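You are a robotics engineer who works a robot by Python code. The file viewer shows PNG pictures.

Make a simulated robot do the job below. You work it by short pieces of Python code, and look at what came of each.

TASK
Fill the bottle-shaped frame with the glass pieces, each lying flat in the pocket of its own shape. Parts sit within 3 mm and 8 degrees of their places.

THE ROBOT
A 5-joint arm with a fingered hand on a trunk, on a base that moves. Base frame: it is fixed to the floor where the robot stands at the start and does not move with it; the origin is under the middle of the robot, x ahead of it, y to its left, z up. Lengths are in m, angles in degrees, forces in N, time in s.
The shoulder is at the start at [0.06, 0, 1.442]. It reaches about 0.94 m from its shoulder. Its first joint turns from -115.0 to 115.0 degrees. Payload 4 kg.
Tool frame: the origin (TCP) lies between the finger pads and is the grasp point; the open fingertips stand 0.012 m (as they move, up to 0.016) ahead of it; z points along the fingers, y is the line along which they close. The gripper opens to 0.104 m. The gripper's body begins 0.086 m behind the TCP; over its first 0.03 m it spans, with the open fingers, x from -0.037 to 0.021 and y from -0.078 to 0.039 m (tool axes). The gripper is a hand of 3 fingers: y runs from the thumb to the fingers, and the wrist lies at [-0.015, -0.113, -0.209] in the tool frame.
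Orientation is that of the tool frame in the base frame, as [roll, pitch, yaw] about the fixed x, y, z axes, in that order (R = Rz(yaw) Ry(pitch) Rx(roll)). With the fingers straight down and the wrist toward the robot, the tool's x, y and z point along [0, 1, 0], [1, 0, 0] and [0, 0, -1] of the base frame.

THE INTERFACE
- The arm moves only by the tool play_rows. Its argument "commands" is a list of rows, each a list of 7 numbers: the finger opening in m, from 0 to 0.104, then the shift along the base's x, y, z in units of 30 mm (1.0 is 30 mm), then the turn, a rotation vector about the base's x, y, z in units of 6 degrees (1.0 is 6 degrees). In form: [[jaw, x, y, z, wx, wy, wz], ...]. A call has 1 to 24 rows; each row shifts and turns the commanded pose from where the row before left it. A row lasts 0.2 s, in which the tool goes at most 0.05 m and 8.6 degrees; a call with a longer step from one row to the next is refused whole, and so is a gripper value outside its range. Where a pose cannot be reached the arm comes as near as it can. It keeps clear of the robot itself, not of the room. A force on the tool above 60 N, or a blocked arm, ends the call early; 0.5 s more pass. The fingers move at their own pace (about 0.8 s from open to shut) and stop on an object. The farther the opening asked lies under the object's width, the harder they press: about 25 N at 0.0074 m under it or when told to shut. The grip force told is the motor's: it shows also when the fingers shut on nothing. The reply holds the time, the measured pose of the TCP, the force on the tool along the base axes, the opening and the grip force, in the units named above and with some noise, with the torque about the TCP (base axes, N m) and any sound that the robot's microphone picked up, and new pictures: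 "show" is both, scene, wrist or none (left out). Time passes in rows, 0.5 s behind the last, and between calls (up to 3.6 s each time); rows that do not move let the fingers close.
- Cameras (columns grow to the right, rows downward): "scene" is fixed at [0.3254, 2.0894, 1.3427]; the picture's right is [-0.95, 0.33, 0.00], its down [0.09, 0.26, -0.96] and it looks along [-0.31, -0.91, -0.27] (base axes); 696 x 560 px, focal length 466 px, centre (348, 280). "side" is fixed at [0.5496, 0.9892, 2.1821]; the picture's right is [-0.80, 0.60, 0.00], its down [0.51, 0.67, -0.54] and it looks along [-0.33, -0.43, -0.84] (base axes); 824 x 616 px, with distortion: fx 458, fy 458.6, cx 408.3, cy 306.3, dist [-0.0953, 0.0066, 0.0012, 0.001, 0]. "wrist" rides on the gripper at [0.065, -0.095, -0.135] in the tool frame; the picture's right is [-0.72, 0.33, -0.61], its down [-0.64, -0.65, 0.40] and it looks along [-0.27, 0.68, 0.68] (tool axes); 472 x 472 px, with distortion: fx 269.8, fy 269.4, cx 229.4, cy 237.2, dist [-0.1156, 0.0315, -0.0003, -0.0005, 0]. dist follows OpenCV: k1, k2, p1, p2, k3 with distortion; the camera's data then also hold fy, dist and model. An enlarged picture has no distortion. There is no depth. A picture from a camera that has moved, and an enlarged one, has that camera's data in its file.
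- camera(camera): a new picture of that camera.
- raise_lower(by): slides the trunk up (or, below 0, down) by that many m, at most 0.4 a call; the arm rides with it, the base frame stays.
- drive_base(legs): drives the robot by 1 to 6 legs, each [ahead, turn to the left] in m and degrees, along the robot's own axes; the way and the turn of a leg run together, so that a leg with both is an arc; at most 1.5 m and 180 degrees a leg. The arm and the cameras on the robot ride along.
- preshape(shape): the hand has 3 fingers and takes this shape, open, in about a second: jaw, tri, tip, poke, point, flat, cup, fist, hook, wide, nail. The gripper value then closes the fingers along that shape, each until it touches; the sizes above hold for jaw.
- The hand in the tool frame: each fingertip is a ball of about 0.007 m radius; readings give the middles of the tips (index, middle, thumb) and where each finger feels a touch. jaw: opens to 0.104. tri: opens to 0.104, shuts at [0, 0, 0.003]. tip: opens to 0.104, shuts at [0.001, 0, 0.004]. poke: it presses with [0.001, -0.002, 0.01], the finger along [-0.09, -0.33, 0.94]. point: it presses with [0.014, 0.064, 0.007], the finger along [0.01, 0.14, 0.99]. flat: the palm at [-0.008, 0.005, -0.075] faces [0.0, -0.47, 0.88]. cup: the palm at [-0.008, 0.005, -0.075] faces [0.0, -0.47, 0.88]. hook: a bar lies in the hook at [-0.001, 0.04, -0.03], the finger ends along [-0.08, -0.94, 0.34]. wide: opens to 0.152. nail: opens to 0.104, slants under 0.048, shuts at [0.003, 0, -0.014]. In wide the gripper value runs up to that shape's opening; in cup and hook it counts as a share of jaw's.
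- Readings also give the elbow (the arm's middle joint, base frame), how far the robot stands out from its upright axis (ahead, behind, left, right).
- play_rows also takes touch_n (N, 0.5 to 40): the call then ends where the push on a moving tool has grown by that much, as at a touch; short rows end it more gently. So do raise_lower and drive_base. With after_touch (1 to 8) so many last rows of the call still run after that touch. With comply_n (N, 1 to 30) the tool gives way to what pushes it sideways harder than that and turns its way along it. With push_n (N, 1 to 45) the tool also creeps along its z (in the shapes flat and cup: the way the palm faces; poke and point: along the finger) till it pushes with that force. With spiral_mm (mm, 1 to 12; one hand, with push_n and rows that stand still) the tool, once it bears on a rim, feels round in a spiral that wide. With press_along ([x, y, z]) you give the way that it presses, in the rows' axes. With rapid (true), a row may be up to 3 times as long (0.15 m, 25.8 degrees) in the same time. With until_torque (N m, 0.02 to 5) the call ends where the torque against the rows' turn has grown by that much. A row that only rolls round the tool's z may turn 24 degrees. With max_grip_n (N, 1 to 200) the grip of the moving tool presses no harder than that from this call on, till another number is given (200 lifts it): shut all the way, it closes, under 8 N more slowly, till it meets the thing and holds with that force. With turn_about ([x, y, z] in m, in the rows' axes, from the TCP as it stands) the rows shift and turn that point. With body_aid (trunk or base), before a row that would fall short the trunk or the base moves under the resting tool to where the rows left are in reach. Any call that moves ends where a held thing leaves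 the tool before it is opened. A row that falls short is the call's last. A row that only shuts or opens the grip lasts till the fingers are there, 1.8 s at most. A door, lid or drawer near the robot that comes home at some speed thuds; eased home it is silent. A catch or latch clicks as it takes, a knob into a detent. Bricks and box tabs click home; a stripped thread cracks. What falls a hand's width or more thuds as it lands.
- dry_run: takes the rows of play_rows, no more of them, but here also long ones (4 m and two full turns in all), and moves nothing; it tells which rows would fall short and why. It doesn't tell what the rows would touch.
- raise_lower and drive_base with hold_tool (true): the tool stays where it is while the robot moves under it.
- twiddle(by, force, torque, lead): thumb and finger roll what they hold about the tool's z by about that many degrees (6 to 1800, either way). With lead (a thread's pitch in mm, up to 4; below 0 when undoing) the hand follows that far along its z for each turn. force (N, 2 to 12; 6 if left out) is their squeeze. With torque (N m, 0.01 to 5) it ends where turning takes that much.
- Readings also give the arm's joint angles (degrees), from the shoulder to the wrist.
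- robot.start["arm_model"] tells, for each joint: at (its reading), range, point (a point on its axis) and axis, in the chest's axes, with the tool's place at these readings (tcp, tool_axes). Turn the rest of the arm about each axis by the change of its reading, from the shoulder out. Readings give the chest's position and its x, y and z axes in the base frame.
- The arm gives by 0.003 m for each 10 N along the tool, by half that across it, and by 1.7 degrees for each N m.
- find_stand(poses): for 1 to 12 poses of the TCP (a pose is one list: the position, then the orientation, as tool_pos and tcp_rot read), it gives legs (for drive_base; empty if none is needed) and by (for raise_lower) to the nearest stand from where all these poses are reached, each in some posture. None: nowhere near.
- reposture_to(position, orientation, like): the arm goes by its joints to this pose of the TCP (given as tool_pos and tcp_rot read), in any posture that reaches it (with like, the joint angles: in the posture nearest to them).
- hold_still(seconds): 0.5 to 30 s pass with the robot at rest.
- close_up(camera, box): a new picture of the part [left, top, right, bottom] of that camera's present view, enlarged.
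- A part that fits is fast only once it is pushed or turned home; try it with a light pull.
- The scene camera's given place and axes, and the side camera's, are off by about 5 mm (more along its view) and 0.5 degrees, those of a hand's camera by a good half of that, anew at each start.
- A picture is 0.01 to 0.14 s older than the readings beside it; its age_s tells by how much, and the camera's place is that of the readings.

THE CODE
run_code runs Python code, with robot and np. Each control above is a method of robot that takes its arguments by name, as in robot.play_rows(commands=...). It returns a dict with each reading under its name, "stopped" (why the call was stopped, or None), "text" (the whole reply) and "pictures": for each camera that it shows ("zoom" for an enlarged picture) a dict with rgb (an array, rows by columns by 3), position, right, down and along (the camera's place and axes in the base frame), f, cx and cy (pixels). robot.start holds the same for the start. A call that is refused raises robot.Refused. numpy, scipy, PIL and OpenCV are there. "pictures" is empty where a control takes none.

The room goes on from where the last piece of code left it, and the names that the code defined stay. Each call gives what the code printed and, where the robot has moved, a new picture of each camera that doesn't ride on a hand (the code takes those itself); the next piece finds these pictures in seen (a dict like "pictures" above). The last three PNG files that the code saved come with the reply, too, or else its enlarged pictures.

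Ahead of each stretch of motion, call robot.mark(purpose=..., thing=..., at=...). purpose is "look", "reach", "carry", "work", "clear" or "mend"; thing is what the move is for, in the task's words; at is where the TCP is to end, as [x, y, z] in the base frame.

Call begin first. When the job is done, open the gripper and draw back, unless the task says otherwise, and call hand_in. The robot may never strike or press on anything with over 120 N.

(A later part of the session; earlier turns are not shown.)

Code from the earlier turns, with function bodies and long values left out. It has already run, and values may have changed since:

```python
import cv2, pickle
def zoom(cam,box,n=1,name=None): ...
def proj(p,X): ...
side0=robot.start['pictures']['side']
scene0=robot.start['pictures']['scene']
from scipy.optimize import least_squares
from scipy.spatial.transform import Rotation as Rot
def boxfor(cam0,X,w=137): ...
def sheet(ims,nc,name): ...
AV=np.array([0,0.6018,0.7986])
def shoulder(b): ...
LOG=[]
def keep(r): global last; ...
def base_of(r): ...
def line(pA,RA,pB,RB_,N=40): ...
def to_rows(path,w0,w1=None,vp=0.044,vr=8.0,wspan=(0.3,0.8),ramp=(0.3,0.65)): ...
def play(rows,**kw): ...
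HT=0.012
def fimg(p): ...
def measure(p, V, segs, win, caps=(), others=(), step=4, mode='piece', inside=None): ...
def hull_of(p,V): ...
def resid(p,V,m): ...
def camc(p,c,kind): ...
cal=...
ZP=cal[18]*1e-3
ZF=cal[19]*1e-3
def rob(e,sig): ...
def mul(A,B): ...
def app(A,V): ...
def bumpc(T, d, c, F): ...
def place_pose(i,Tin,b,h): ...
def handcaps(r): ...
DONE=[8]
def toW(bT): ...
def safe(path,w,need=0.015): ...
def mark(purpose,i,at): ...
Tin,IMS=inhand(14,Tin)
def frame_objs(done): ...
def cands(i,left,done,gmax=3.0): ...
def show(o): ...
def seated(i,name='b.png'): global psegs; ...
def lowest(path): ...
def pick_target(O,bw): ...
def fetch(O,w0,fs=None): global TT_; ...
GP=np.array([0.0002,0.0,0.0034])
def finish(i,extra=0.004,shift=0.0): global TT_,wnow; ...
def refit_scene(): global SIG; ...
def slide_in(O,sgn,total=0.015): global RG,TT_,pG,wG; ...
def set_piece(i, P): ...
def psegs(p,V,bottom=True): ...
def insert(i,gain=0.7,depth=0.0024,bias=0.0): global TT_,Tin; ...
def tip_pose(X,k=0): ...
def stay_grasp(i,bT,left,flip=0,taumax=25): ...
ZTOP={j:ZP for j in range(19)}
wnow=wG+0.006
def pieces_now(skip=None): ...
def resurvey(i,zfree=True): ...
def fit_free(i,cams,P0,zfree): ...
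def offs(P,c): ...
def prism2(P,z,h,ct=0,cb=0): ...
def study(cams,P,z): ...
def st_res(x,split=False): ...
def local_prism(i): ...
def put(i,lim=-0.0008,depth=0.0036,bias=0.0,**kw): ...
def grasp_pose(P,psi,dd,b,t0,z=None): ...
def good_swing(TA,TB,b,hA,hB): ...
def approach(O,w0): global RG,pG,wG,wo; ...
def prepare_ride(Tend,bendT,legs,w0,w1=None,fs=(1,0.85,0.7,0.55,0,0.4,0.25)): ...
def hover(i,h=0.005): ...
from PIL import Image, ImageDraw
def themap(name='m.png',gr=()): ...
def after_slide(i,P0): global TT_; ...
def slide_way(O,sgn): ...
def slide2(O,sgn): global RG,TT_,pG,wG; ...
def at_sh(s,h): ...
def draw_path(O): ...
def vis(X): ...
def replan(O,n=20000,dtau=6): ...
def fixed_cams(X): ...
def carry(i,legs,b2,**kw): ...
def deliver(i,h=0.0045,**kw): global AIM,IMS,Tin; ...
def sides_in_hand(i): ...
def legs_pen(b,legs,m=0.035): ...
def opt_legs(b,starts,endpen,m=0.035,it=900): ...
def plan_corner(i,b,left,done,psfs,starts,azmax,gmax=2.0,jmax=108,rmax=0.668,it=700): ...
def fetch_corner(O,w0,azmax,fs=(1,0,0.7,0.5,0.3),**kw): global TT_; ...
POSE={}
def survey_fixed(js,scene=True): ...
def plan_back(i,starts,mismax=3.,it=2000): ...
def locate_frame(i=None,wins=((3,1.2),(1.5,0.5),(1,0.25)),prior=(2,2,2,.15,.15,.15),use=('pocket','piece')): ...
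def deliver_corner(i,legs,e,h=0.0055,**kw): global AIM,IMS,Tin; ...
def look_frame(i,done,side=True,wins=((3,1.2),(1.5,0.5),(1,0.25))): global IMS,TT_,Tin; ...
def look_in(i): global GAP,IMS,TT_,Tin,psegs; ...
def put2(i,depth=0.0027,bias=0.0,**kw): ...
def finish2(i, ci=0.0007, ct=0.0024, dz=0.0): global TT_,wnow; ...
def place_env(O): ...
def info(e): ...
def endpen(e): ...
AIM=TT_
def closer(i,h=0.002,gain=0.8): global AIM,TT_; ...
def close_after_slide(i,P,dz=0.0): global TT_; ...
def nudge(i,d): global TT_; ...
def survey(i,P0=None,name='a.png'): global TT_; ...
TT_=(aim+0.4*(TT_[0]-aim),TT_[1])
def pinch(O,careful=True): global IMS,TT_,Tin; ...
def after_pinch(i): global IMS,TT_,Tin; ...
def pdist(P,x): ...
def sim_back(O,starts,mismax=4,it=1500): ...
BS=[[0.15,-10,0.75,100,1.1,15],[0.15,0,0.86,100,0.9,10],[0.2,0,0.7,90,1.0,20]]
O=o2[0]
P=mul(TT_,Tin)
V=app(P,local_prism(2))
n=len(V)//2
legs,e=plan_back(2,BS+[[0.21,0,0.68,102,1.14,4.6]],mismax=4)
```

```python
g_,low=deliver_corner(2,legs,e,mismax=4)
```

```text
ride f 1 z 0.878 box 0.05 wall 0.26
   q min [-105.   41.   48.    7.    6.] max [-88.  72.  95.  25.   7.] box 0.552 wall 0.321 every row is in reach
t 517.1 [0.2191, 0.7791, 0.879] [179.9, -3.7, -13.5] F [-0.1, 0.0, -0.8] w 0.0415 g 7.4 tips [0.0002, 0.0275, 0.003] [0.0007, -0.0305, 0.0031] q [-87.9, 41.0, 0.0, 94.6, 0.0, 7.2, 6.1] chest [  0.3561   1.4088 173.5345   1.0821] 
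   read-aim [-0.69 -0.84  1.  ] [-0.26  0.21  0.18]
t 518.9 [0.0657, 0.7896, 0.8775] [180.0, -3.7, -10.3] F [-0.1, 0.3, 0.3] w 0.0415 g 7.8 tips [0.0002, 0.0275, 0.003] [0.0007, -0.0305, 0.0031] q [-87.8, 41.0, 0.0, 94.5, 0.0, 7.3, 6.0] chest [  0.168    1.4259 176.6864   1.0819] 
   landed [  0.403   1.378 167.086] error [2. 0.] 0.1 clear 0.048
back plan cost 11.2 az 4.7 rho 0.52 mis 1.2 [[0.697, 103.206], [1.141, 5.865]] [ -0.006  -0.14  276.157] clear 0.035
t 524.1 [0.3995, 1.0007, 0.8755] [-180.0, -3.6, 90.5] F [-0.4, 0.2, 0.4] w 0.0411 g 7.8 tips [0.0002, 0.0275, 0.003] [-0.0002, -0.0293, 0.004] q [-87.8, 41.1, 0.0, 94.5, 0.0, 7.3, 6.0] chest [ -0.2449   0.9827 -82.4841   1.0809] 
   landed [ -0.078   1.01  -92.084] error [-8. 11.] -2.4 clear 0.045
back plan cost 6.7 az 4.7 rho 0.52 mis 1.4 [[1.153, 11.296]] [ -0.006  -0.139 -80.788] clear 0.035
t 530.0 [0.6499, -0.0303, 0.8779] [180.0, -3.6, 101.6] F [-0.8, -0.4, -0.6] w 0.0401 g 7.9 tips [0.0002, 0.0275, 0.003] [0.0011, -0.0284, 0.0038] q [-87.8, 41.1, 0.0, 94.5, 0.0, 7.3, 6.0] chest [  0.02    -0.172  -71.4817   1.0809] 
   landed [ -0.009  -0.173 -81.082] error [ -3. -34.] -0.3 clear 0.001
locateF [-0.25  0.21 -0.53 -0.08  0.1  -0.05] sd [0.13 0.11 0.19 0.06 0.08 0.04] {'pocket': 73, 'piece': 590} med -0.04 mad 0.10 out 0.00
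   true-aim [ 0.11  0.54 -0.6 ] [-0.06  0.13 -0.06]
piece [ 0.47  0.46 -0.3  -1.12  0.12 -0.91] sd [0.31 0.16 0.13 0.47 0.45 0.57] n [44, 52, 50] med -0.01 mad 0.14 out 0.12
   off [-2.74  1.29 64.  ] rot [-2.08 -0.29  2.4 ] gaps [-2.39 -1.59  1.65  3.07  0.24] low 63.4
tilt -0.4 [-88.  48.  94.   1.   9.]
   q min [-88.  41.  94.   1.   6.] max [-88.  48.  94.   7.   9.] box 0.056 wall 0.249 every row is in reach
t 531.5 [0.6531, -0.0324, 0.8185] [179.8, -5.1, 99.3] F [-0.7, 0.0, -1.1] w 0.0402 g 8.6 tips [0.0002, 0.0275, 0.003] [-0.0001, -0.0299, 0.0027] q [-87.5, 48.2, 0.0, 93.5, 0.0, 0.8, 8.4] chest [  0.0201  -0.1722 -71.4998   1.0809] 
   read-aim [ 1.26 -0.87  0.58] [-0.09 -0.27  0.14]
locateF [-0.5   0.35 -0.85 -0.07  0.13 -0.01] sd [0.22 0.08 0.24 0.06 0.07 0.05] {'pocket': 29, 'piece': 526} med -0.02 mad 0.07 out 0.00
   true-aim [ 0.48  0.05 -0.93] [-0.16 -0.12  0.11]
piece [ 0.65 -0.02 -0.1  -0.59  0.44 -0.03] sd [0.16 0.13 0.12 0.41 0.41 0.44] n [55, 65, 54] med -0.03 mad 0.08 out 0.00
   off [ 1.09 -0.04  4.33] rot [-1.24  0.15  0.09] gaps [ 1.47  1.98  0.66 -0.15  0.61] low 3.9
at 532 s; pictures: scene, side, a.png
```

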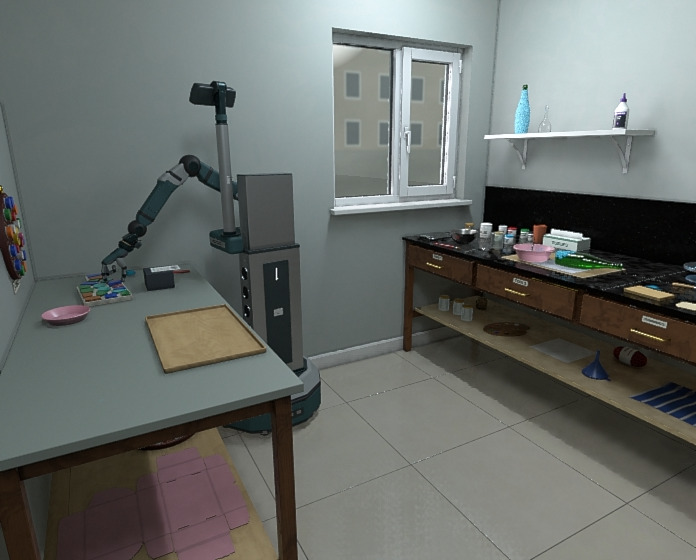

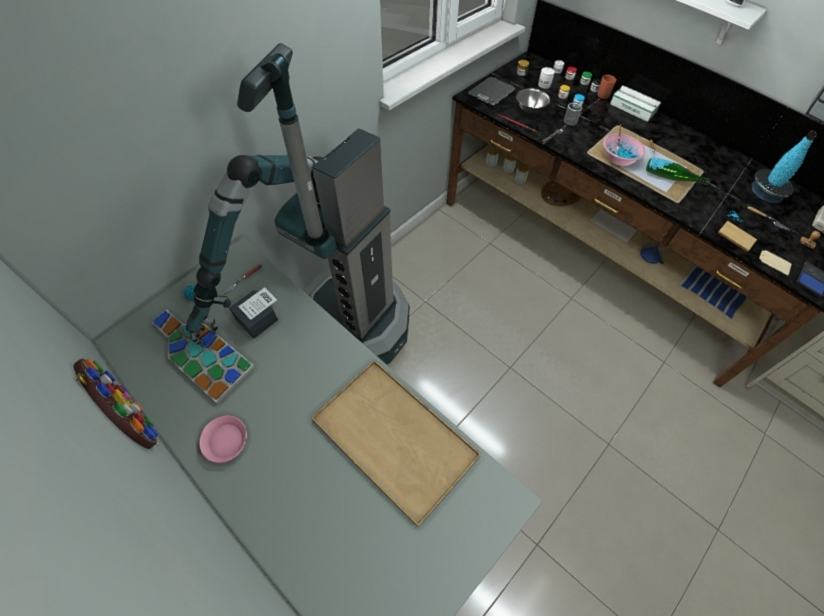

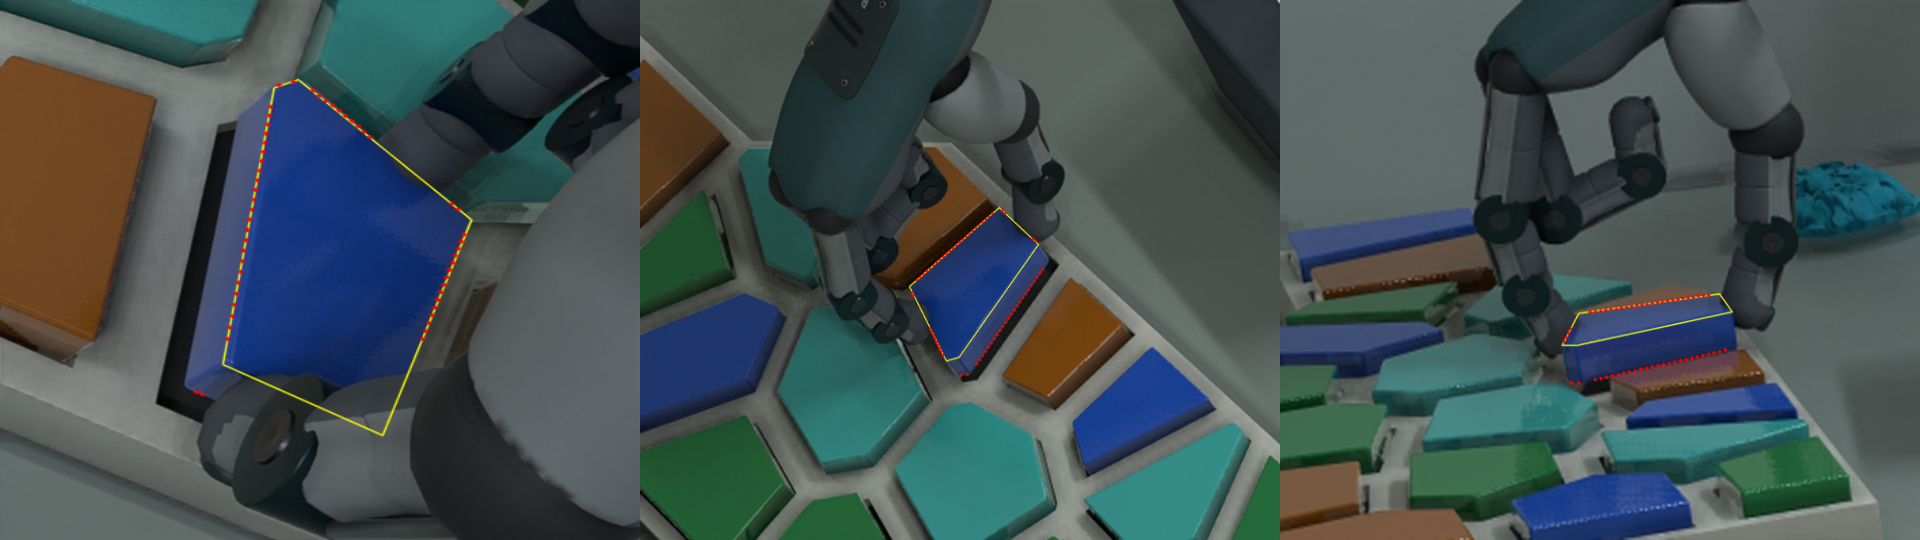

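```python
print(LOG[-2].get('text'))
g_,low=closer(2,0.0024,gain=0.6)
```

```text
time_s: 530.0
tool_pos: [0.6499, -0.0303, 0.8779]
tcp_rot: [180.0, -3.6, 101.6]
force: [-0.8, -0.4, -0.6]
wrist_torque: [0.04, 0.01, 0.0]
width: 0.0401
grip_force: 7.9
shape: tip
fingertips: [[0.0002, 0.0275, 0.003], [-0.009, -0.003, -0.0593], [0.0011, -0.0284, 0.0038]]
touch: [[0.0008, 0.0232, 0.0034], -, [0.0026, -0.0225, 0.0033]]
joint angles: [-87.8, 41.1, 0.0, 94.5, 0.0, 7.3, 6.0]
elbow: [0.2818, -0.1584, 1.3115]
trunk travel left (down, up): [-0.594, 0.396]
robot x, y, heading: [0.019, -0.1727, -71.6]
stands out: [0.286, 0.286, 0.693, 0.326]
chest position: [0.02, -0.172, 1.0809]
chest axes: [[0.3176, -0.9482, 0.0003], [0.9482, 0.3176, -0.0003], [0.0002, 0.0004, 1.0]]
closer [-0.7  -0.04 -2.04] [ 0. -0. -0.]
t 532.3 [0.6508, -0.0314, 0.8157] [179.8, -5.1, 99.3] F [-0.5, 0.8, -0.6] w 0.0398 g 7.7 tips [0.0002, 0.0275, 0.003] [-0.0003, -0.0287, 0.0025] q [-87.5, 48.2, 0.0, 93.9, 0.0, 0.4, 8.5] chest [  0.02    -0.1722 -71.4998   1.0809] 
locateF [-0.22 -0.14 -0.01 -0.05  0.11 -0.02] sd [0.22 0.08 0.24 0.06 0.07 0.05] {'pocket': 24, 'piece': 532} med -0.02 mad 0.08 out 0.00
   true-aim [-1.02 -0.22  0.41] [-0.26  0.27  0.1 ]
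piece [-0.31 -0.4   0.14 -0.46  0.02  1.05] sd [0.18 0.14 0.16 0.55 0.44 0.45] n [52, 61, 33] med -0.00 mad 0.07 out 0.00
   off [-0.99 -0.74  2.79] rot [-1.67  0.05  1.15] gaps [ 0.71 -0.32 -0.11  1.64  1.78] low 2.3
at 532 s; pictures: scene, side, a.png
```

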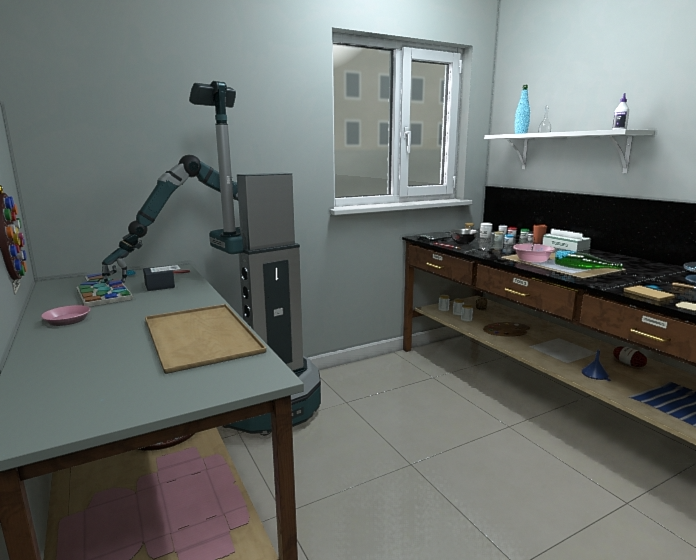

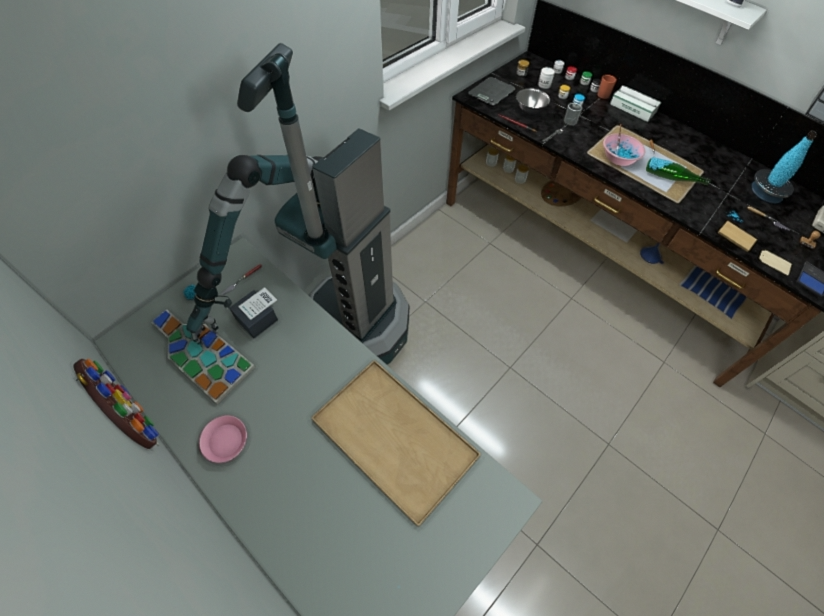

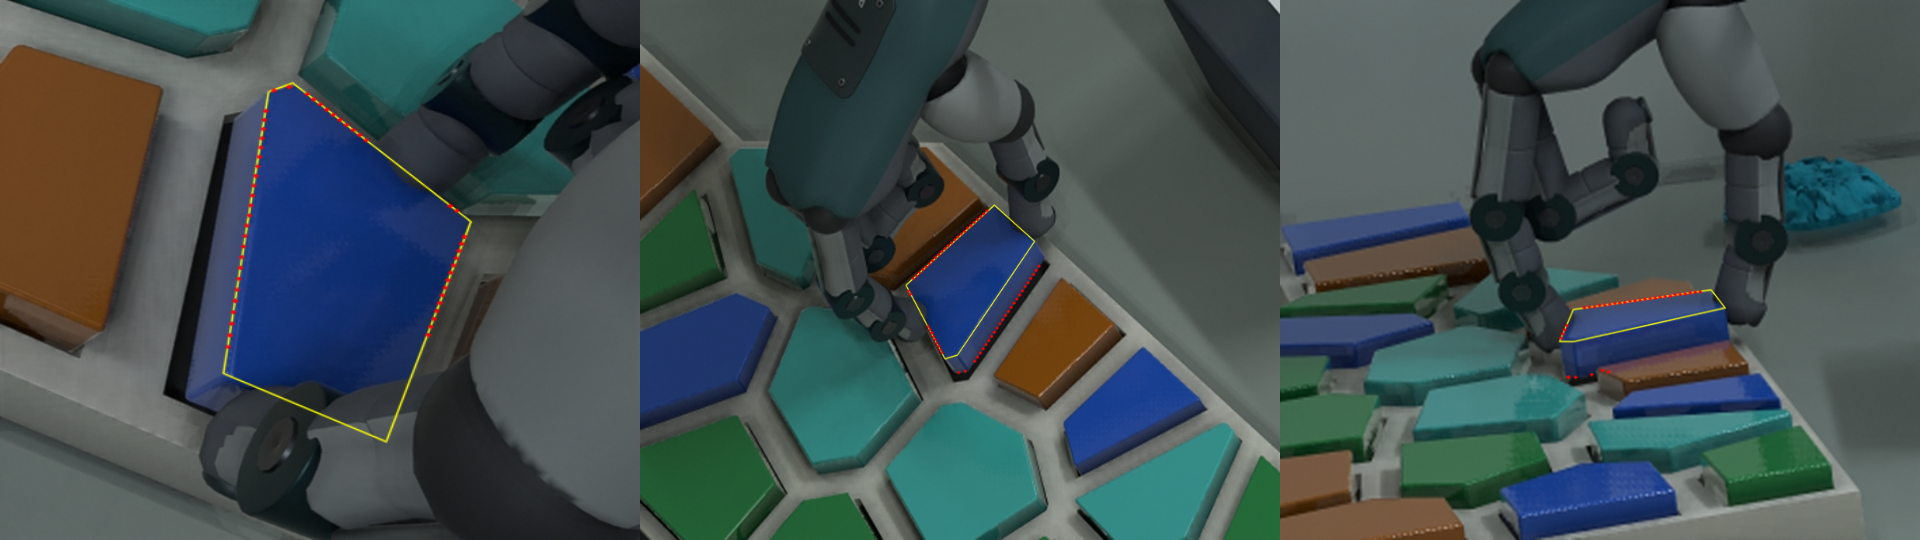

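```python
Tp,tl=place_pose(2,Tin,base_of(last),-0.0015)
print(tl,(Tp[0]-TT_[0])*1e3,(Tp[0]-AIM[0])*1e3,np.degrees(Rot.from_matrix(Tp[1]@TT_[1].T).as_rotvec()))
for k in (0,2):
    f=np.array(last['fingertips'][k]);X=Tp[0]+Tp[1]@f
    print(k,X,(X[2]-ZF)*1e3)
    for j in DONE:
        V=app(POSE[j],local_prism(j));n=len(V)//2
        d=pdist(V[:n,:2],X[:2])
        if d<0.02: print('  ',j,np.round(d*1e3,1),'top',(V[:n,2].mean()-ZF)*1e3)
import dis
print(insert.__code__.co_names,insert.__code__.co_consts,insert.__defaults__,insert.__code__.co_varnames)
X=TT_[0]+TT_[1]@np.array(last['fingertips'][0])
ims=[]
for nm,half in (('scene',14),('side',14)):
    c=seen[nm];q=proj(c,X[None])[0]
    z=robot.close_up(camera=nm,box=[int(q[0]-half*1.6),int(q[1]-half),int(q[0]+half*1.6),int(q[1]+half)])['pictures']['zoom'];ims.append(cv2.resize(z['rgb'],(900,560)))
sheet(ims,2,'z.png')
```

```text
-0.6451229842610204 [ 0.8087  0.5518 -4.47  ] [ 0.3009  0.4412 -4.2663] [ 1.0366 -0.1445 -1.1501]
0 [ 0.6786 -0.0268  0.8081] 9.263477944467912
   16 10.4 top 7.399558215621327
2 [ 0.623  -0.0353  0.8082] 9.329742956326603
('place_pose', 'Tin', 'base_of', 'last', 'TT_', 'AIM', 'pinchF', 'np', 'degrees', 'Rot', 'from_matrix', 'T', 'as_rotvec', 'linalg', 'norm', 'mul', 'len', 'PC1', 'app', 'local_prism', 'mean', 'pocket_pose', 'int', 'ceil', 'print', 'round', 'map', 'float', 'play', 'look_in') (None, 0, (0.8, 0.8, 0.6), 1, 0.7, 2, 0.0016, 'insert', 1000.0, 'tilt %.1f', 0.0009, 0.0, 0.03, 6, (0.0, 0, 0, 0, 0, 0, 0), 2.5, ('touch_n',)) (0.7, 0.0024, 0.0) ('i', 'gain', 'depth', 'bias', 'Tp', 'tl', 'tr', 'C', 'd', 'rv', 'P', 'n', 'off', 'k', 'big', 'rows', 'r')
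at 532 s; pictures: z.png
```

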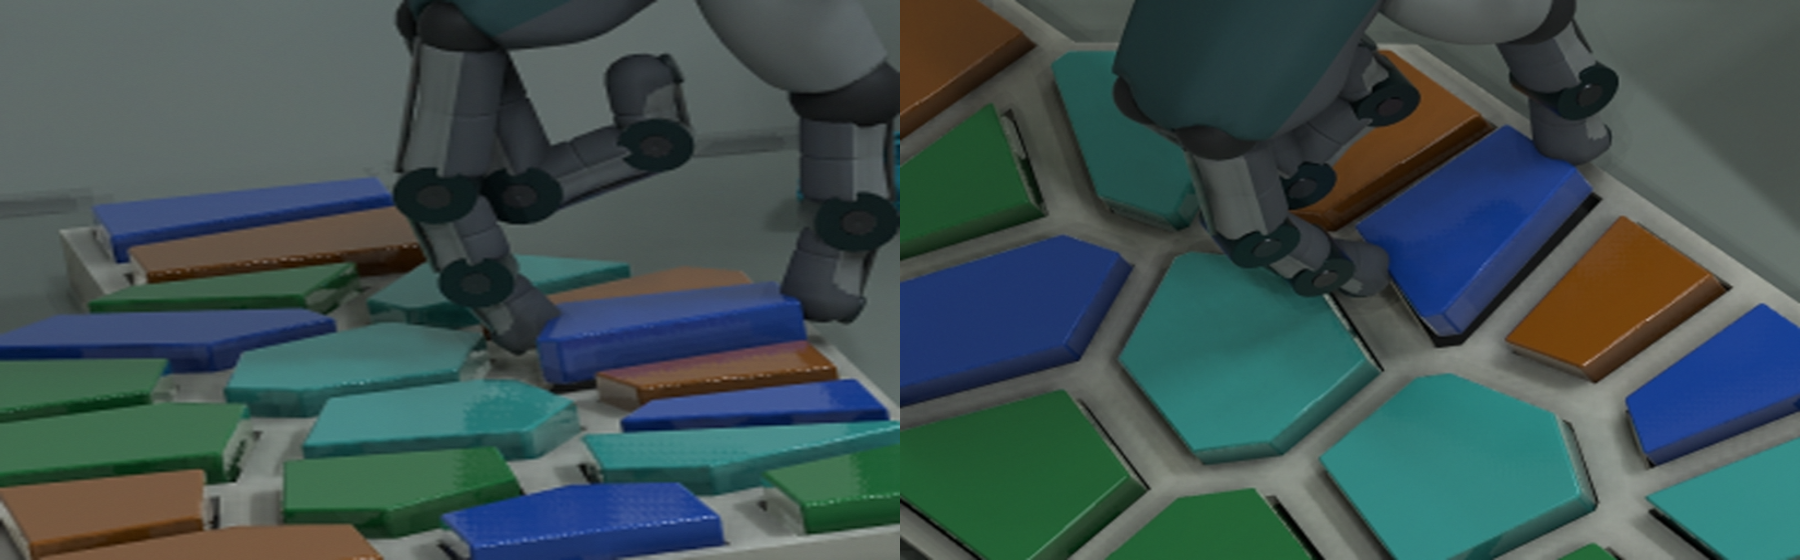

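```python
put2(2,depth=0.0021,ci=0.0008)
```

```text
insert [ 0.4   0.46 -4.95] [ 1.04 -0.14 -1.15] tilt -0.6
t 533.9 [0.6537, -0.0308, 0.8108] [179.4, -6.2, 98.0] F [-0.2, -0.1, 0.2] w 0.0399 g 7.8 tips [0.0002, 0.0275, 0.003] [-0.0003, -0.0287, 0.0025] q [-87.5, 48.8, 0.0, 93.9, 0.0, -0.7, 10.1] chest [  0.02    -0.1722 -71.4998   1.0809] 
locateF [-0.87 -0.35  0.15 -0.06  0.13 -0.09] sd [0.23 0.08 0.24 0.06 0.07 0.05] {'pocket': 21, 'piece': 529} med -0.02 mad 0.07 out 0.00
piece [-0.1   0.02 -0.01  0.15 -0.11  0.08] sd [0.2  0.14 0.17 0.63 0.44 0.44] n [52, 35, 28] med 0.03 mad 0.07 out 0.00
   off [ 0.92  0.4  -1.13] rot [-0.38 -0.24 -0.17] gaps [ 0.97  1.9   1.15 -0.03  0.28] low -1.1
highest corner -0.8 gap -0.03 [[0.0005, 0.023, 0.0044], None, [0.0004, -0.0244, 0.0028]]
NOT RELEASED
at 534 s; pictures: scene, side, a.png
```

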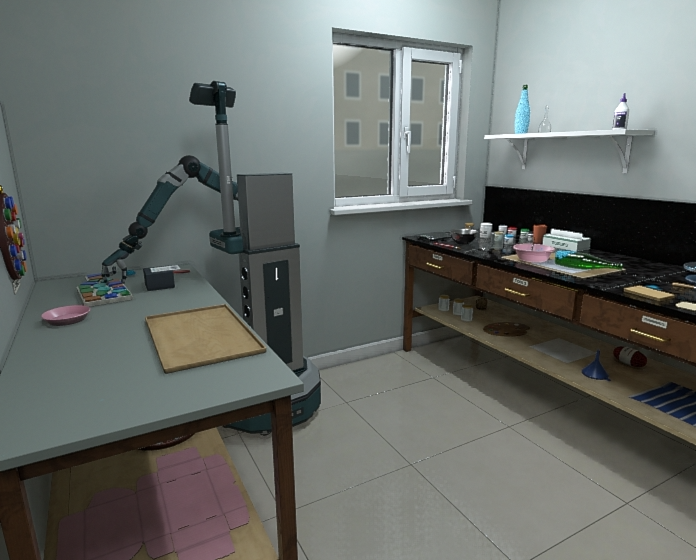

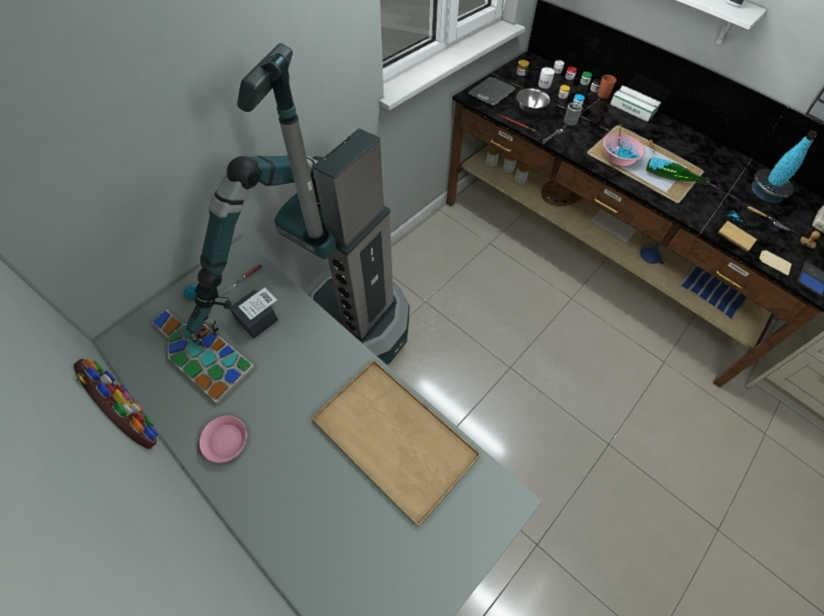

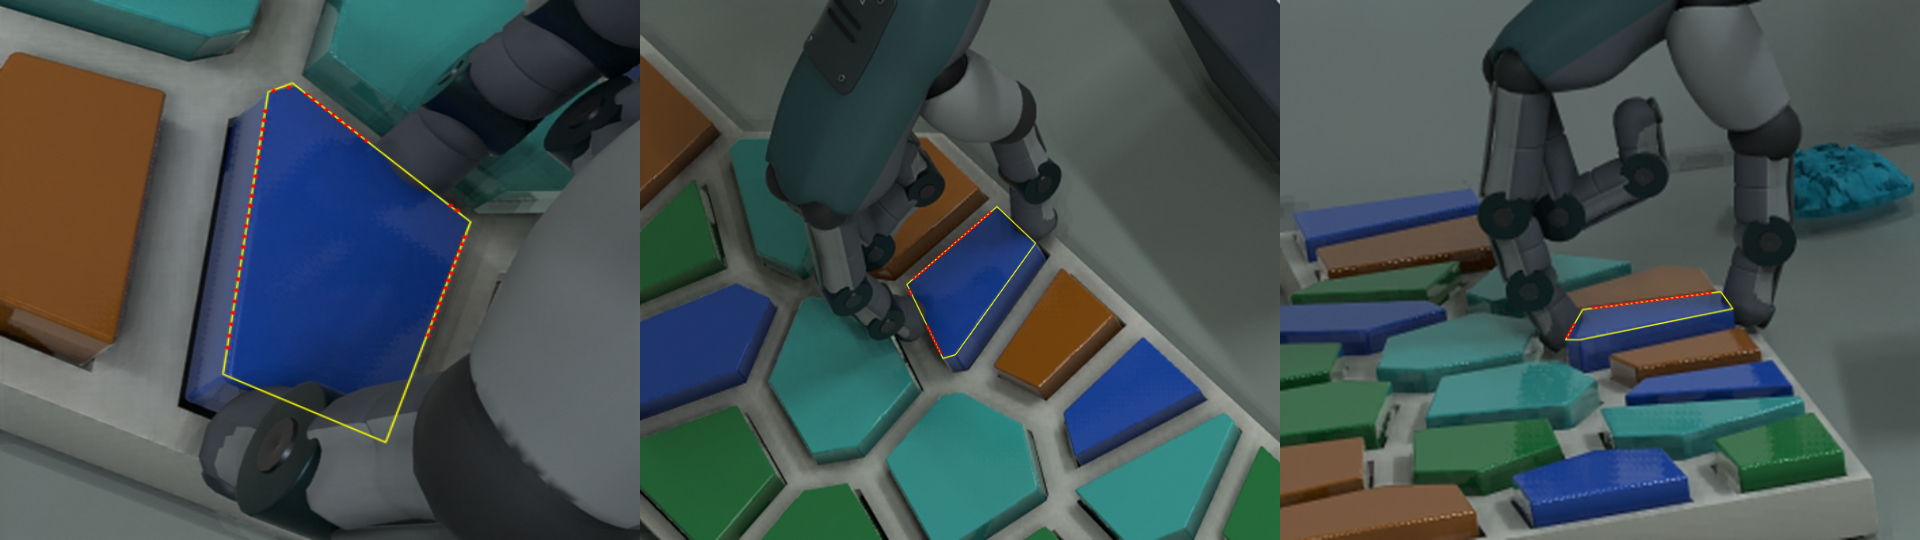

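```python
hi=nudge(2,[-0.45,-0.15,-0.8])
if hi<-0.0011 and GAP>-0.0001:
    finish2(2,ci=0.001)
    survey_fixed([2,16],scene=False);survey(2)
else: print('NOT RELEASED')
```

```text
t 534.5 [0.6512, -0.0304, 0.8102] [179.4, -6.2, 98.0] F [0.1, 0.0, -0.1] w 0.0408 g 7.9 tips [0.0002, 0.0275, 0.003] [0.0008, -0.0295, 0.0036] q [-87.5, 48.7, 0.0, 94.2, 0.0, -0.9, 10.1] chest [  0.02    -0.1722 -71.4998   1.0809] 
locateF [ 0.35 -0.68  0.43 -0.07  0.13 -0.06] sd [0.23 0.09 0.26 0.06 0.07 0.05] {'pocket': 0, 'piece': 531} med -0.02 mad 0.07 out 0.00
piece [ 0.05  0.36  0.13  0.35 -0.1  -0.65] sd [0.19 0.14 0.18 0.66 0.46 0.45] n [53, 35, 28] med 0.02 mad 0.10 out 0.00
   off [-0.14  0.18 -1.67] rot [-0.02 -0.3  -0.84] gaps [0.37 0.61 0.97 0.8  0.93] low -1.7
highest corner -1.4 gap 0.37
sides 23.1 22.7 open 49.2 shift -0.5
t 537.0 [0.6509, -0.0312, 0.8791] [179.4, -6.3, 98.0] F [-0.3, 0.5, -0.3] w 0.0498 g 0.1 tips [-0.0002, 0.032, 0.0041] [-0.0001, -0.0331, 0.003] q [-87.5, 40.7, 0.0, 95.5, 0.0, 5.8, 10.2] chest [  0.02    -0.1722 -71.4998   1.0809] 
seated? shift [-0.7  0.5  0.7] tilt [-0.4  0.1  0. ] [48, 31]
2 [-0.74  0.27 -0.  ] [64] mad 0.08
16 [0.58 0.59 0.6 ] [89] mad 0.05
locateF [-0.76  0.49 -0.18 -0.09  0.13 -0.03] sd [0.14 0.11 0.22 0.07 0.08 0.04] {'pocket': 0, 'piece': 687} med -0.05 mad 0.11 out 0.00
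   off [-0.74  0.19 -4.44] rot [-0.2  -0.6   0.08] gaps [0.42 0.29 1.24 1.68 1.01] low -4.6
underside heights [-4.2 -4.6 -4.5 -4.1 -4.2] mad 0.09
at 537 s; pictures: scene, side, b.png, a.png
```

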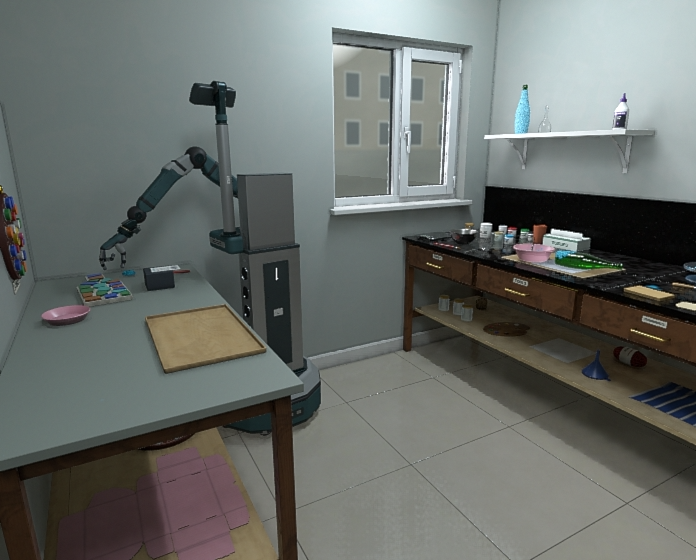

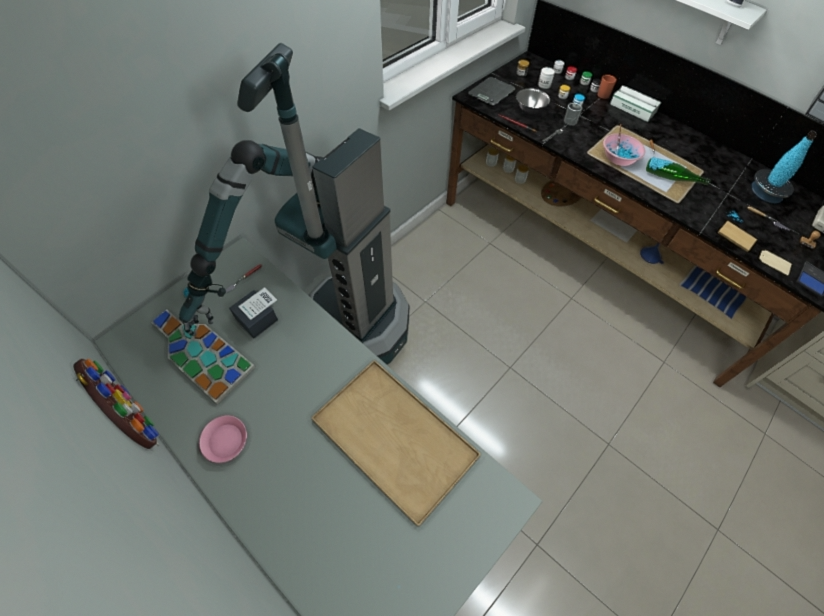

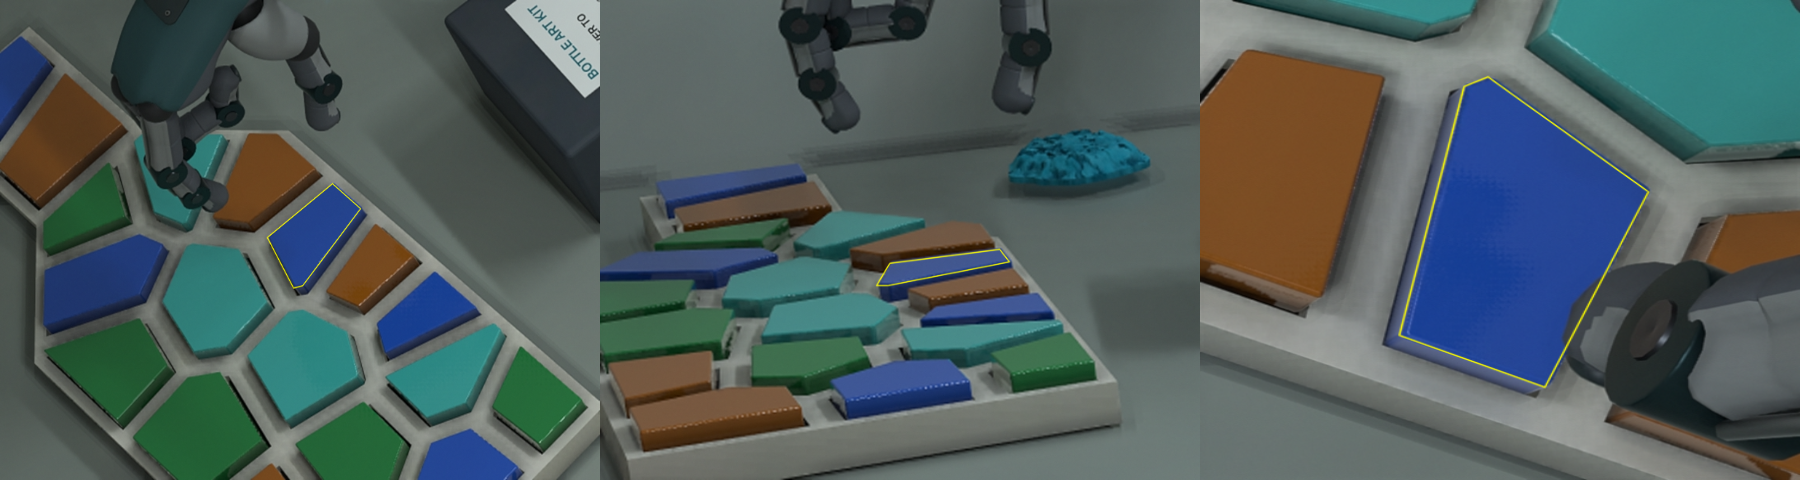

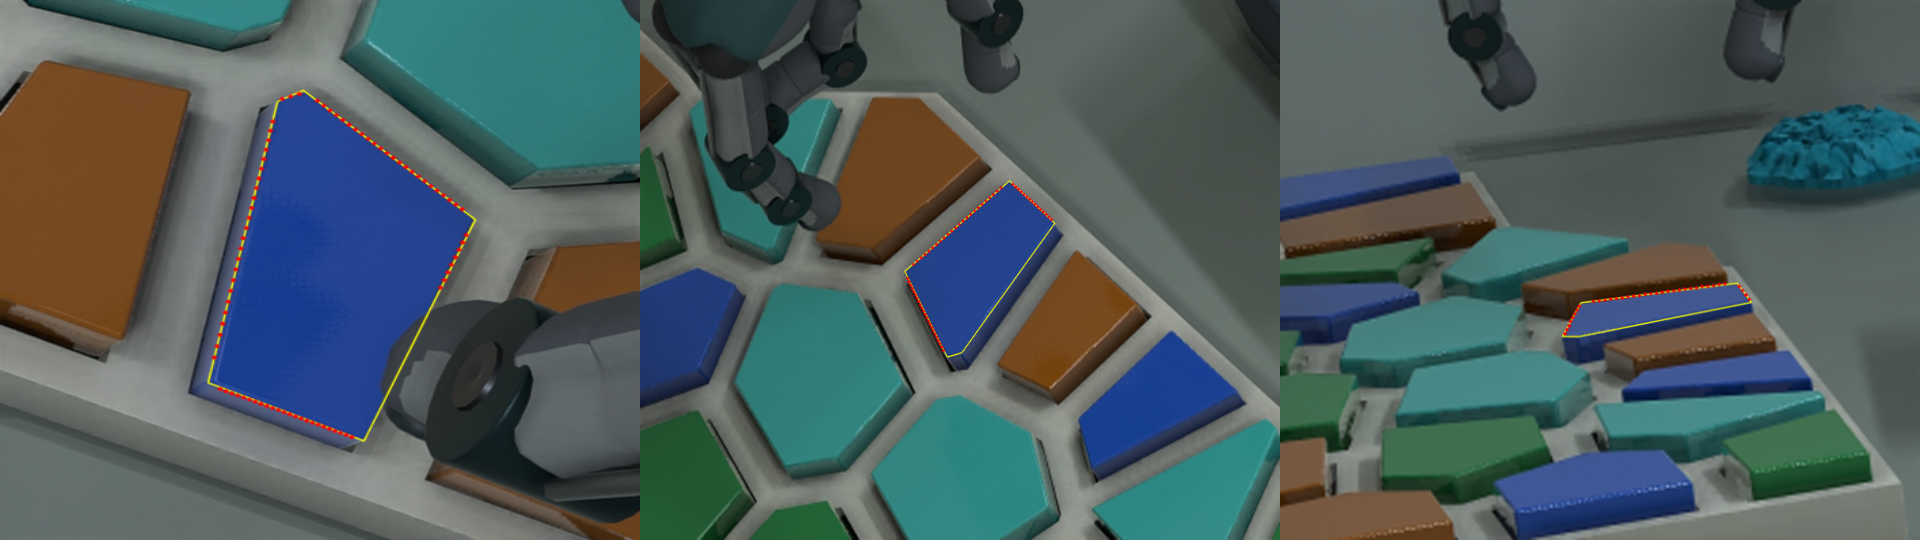

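```python
b=base_of(last);S3=shoulder(b);dirn=(S3-TT_[0]);dirn[2]=0;dirn/=np.linalg.norm(dirn)
a=TT_[1]@AV;a[2]=0;a/=np.linalg.norm(a)
p2=TT_[0]-0.05*a+[0,0,0.12]
path=line(TT_[0],TT_[1],p2,TT_[1]);safe(path,wnow)
print(p2,a,dirn)
rows=to_rows(path,wnow,vp=0.04,ramp=(0.6,0.4));print(len(rows))
mark('clear',2,p2)
play(rows);TT_=(p2,TT_[1])
```

```text
q min [-88.  22.  95.   6.  10.] max [-88.  41. 104.  16.  10.] box 0.056 wall 0.243 every row is in reach
[ 0.6019 -0.0447  0.9983] [0.9612 0.276  0.    ] [-0.9512 -0.3086  0.    ]
6
t 538.7 [0.6032, -0.0445, 0.9988] [179.4, -6.3, 98.0] F [0.3, 0.1, -0.3] w 0.0498 g 0.1 tips [-0.0002, 0.032, 0.0041] [-0.0001, -0.0331, 0.003] q [-87.6, 22.2, 0.0, 103.6, 0.0, 16.0, 10.2] chest [  0.02    -0.1722 -71.4998   1.0809]
at 539 s; pictures: scene, side
```

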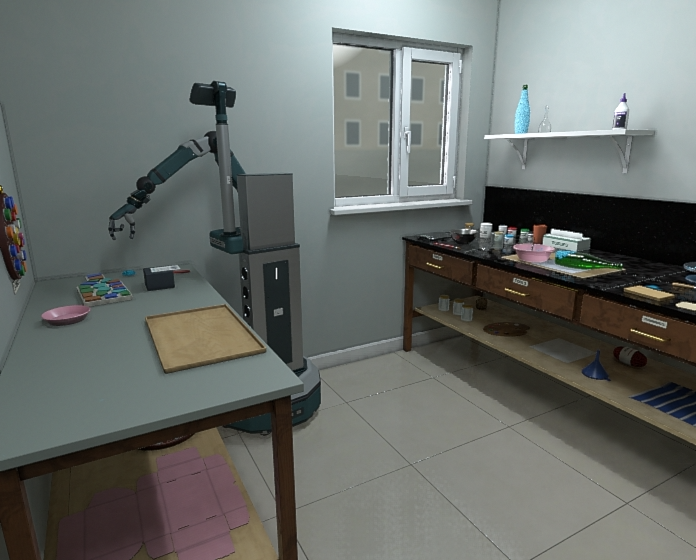

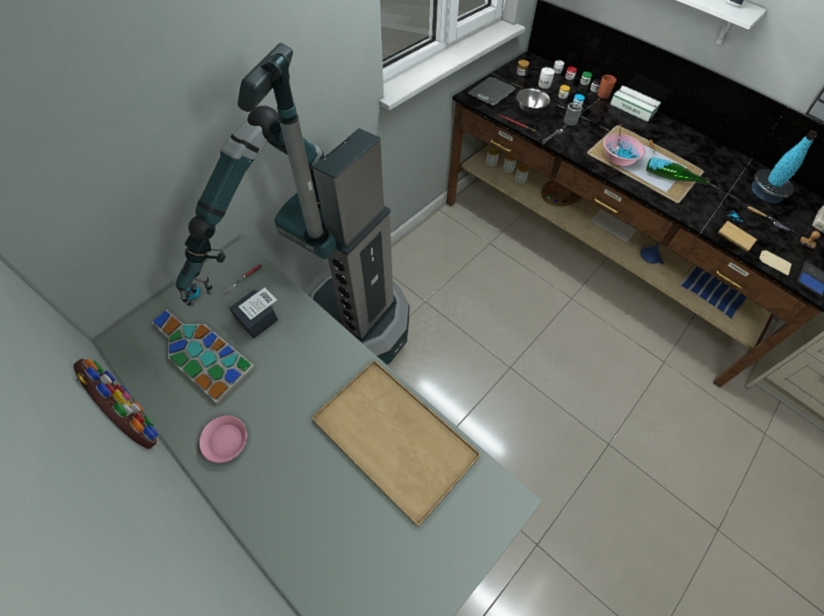

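```python
survey_fixed(sorted(DONE))
z1=robot.close_up(camera='side',box=[145,302,262,410])['pictures']['zoom']['rgb']
z2=robot.close_up(camera='scene',box=[70,266,140,310])['pictures']['zoom']['rgb']
Image.fromarray(z1).save('f1.png');Image.fromarray(z2).save('f2.png')
s0=robot.start['pictures']['side']['rgb'] if 'pictures' in robot.start else None
s1=robot.camera(camera='side')['pictures']['side']['rgb']
if s0 is not None:
    sheet([s0,s1,np.clip(np.abs(s0.astype(int)-s1.astype(int))*3,0,255).astype(np.uint8)],3,'f3.png')
```

```text
0 [-0.13  0.39  0.38] [65, 41] mad 0.06
1 [-0.98 -0.04 -0.66] [58, 44] mad 0.04
2 [-0.74  0.22  0.03] [64, 35] mad 0.11
3 [-1.01  0.54  0.04] [65, 37] mad 0.10
4 [0.28 0.3  0.96] [58, 37] mad 0.07
5 [ 0.91 -0.21  0.18] [92, 55] mad 0.08
6 [0.61 0.63 0.27] [72, 40] mad 0.09
7 [ 0.23 -0.15 -0.31] [94, 54] mad 0.11
8 [ 0.26  0.6  -0.63] [63, 33] mad 0.07
9 [-0.65 -0.23 -0.11] [72, 45] mad 0.08
10 [-0.28  0.34  0.04] [90, 55] mad 0.07
11 [ 0.63 -0.13  0.88] [62, 36] mad 0.09
12 [-0.94  0.69  0.03] [61, 36] mad 0.14
13 [-0.44 -0.31 -0.66] [59, 39] mad 0.07
14 [ 0.13 -0.41 -0.59] [51, 31] mad 0.14
15 [0.77 0.08 0.22] [72, 44] mad 0.14
16 [0.57 0.55 0.69] [88, 49] mad 0.08
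17 [ 0.06 -0.42 -0.02] [71, 43] mad 0.09
18 [ 0.72 -0.08  0.27] [84, 57] mad 0.13
at 539 s; pictures: f1.png, f2.png
```

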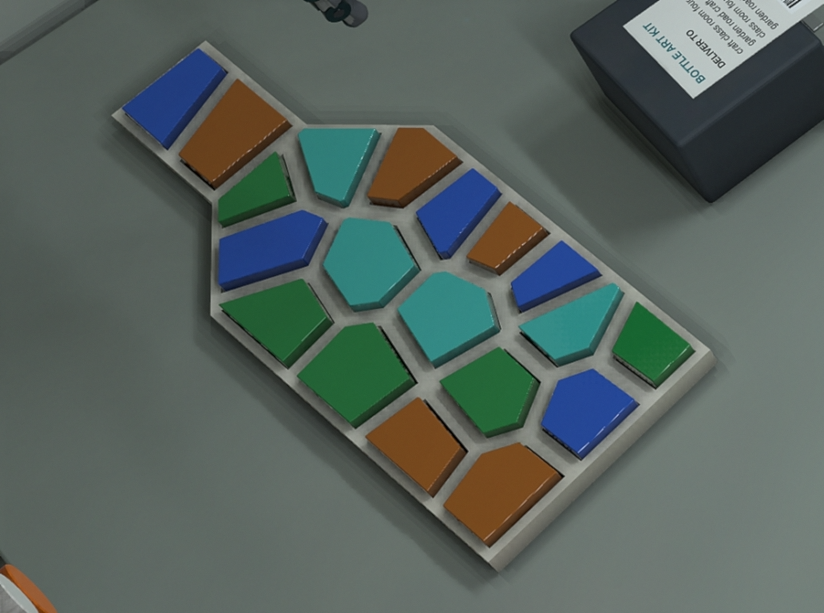

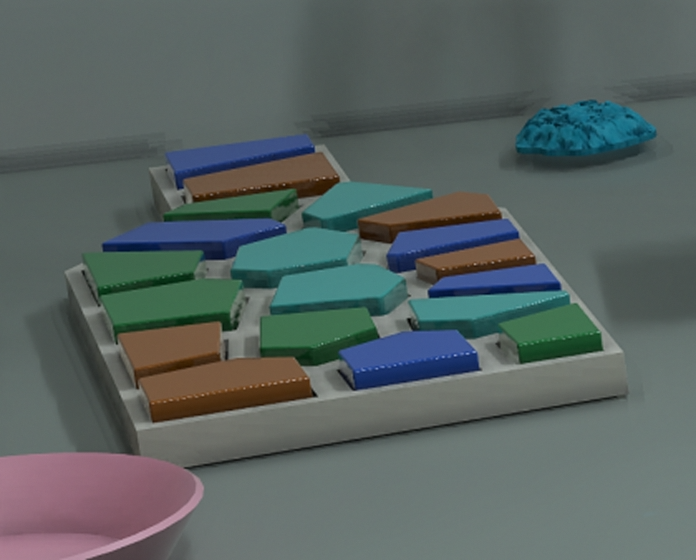

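```python
caps=handcaps(last)
for j in sorted(DONE):
    P0=POSE[j];VL=local_prism(j);cams=[camc(zoom('side',boxfor(side0,P0[0],50),n=2),cal,'side'),camc(zoom('scene',boxfor(scene0,P0[0],45),n=2),cal,'scene')]
    for c_ in cams: fimg(c_)
    oth=[app(POSE[k],local_prism(k)) for k in DONE if k!=j and np.linalg.norm(POSE[k][0][:2]-P0[0][:2])<0.1];d=np.zeros(6)
    for winmm,sig in((2,0.7),(1,0.25)):
        V=app(bumpc(P0,d,P0[0],np.eye(3)),VL)
        MS=[measure(pp,V,psegs(pp,V,False),max(2,winmm*1e-3*pp['f']/np.linalg.norm(V[0]-pp['position'])),caps,[hull_of(pp,Vo) for Vo in oth if np.linalg.norm(Vo.mean(0)-pp['position'])<np.linalg.norm(V.mean(0)-pp['position'])]) for pp in cams]
        raw=lambda d:np.concatenate([resid(pp,app(bumpc(P0,d,P0[0],np.eye(3)),VL),m) for pp,m in zip(cams,MS) if len(m)])
        d=least_squares(lambda d:np.r_[rob(raw(d),sig),d/[2,2,3,5,5,3]],d).x
    V=app(bumpc(P0,d,P0[0],np.eye(3)),VL);n=len(V)//2
    print(j,'dz %.1f tilt %.1f'%(d[2],np.hypot(d[3],d[4])),'underside',((V[n:,2]-ZF)*1e3).round(1))
s0=side0['rgb'];s1=robot.camera(camera='side')['pictures']['side']['rgb']
Image.fromarray(np.hstack([s0,s1])).save('f3.png')
```

```text
0 dz 0.2 tilt 0.1 underside [-4.2 -4.3 -4.4 -4.4 -4.3]
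1 dz 0.0 tilt 0.5 underside [-4.6 -4.3 -4.2 -4.3 -4.6]
2 dz 0.2 tilt 0.5 underside [-4.5 -4.2 -4.  -4.2 -4.5]
3 dz -0.0 tilt 0.8 underside [-4.9 -4.2 -4.2 -4.7]
4 dz 0.0 tilt 1.7 underside [-5.  -4.  -4.2 -4.6]
5 dz 0.5 tilt 0.7 underside [-3.8 -4.2 -4.3 -4.1 -3.7]
6 dz -0.0 tilt 0.6 underside [-4.8 -4.6 -4.3 -4.2 -4.7]
7 dz -0.1 tilt 0.7 underside [-4.9 -4.6 -4.2 -4.2 -4.3 -4.8]
8 dz 0.1 tilt 0.4 underside [-4.5 -4.3 -4.3 -4.6]
9 dz 0.0 tilt 0.7 underside [-4.7 -4.2 -4.2 -4.7]
10 dz 0.2 tilt 0.3 underside [-4.2 -4.1 -4.2 -4.3 -4.4]
11 dz -0.1 tilt 1.9 underside [-5.1 -4.1 -4.2 -4.9]
12 dz 0.3 tilt 0.2 underside [-4.3 -4.2 -4.1 -4.1]
13 dz 0.1 tilt 0.8 underside [-4.3 -4.8 -4.5 -4.3 -4.1]
14 dz 0.6 tilt 0.9 underside [-3.6 -3.9 -4.  -4.2 -3.7]
15 dz 0.2 tilt 0.4 underside [-4.4 -4.1 -4.1 -4.4]
16 dz -0.0 tilt 0.5 underside [-4.7 -4.7 -4.4 -4.2 -4.2 -4.3 -4.6]
17 dz -0.2 tilt 1.2 underside [-5.  -4.3 -4.2 -5.4]
18 dz -0.1 tilt 0.9 underside [-5.2 -4.5 -4.3 -4.1 -4.9]
at 539 s; pictures: f3.png
```

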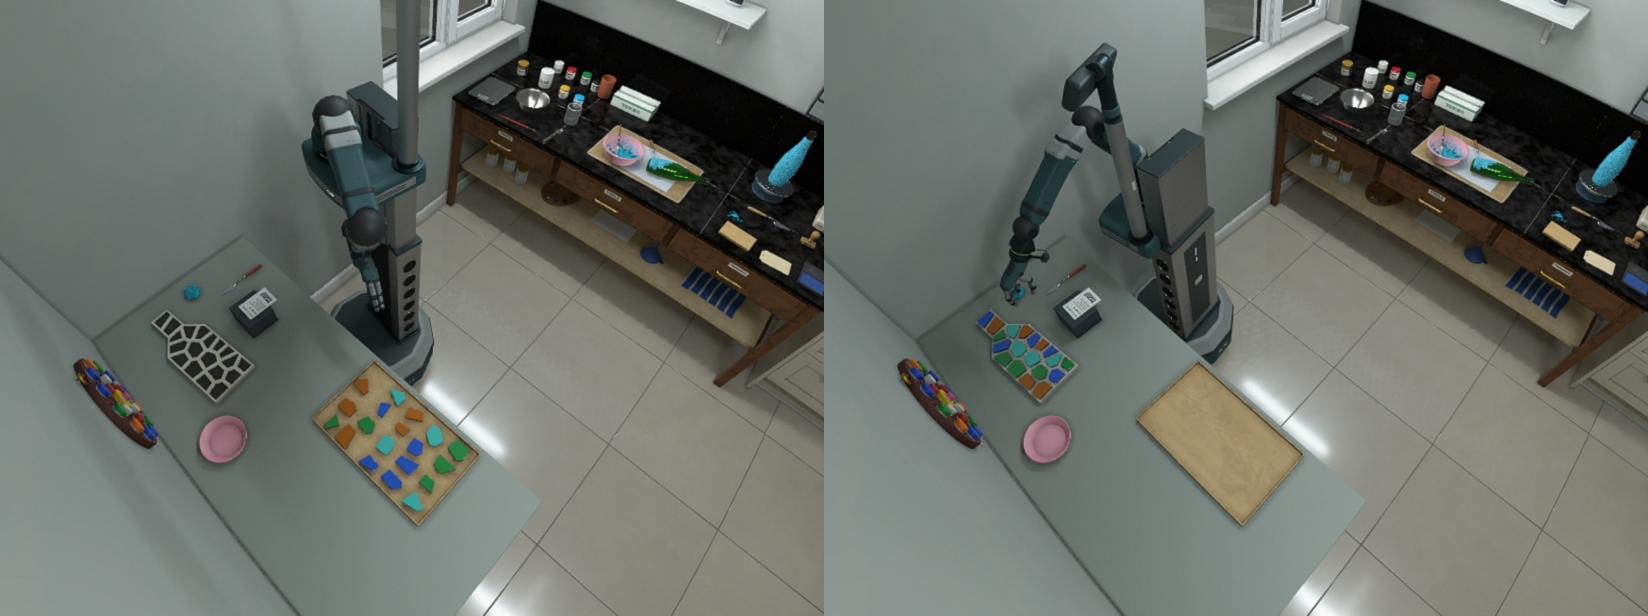

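Request:
hand_in()

```text
Handed in.
```

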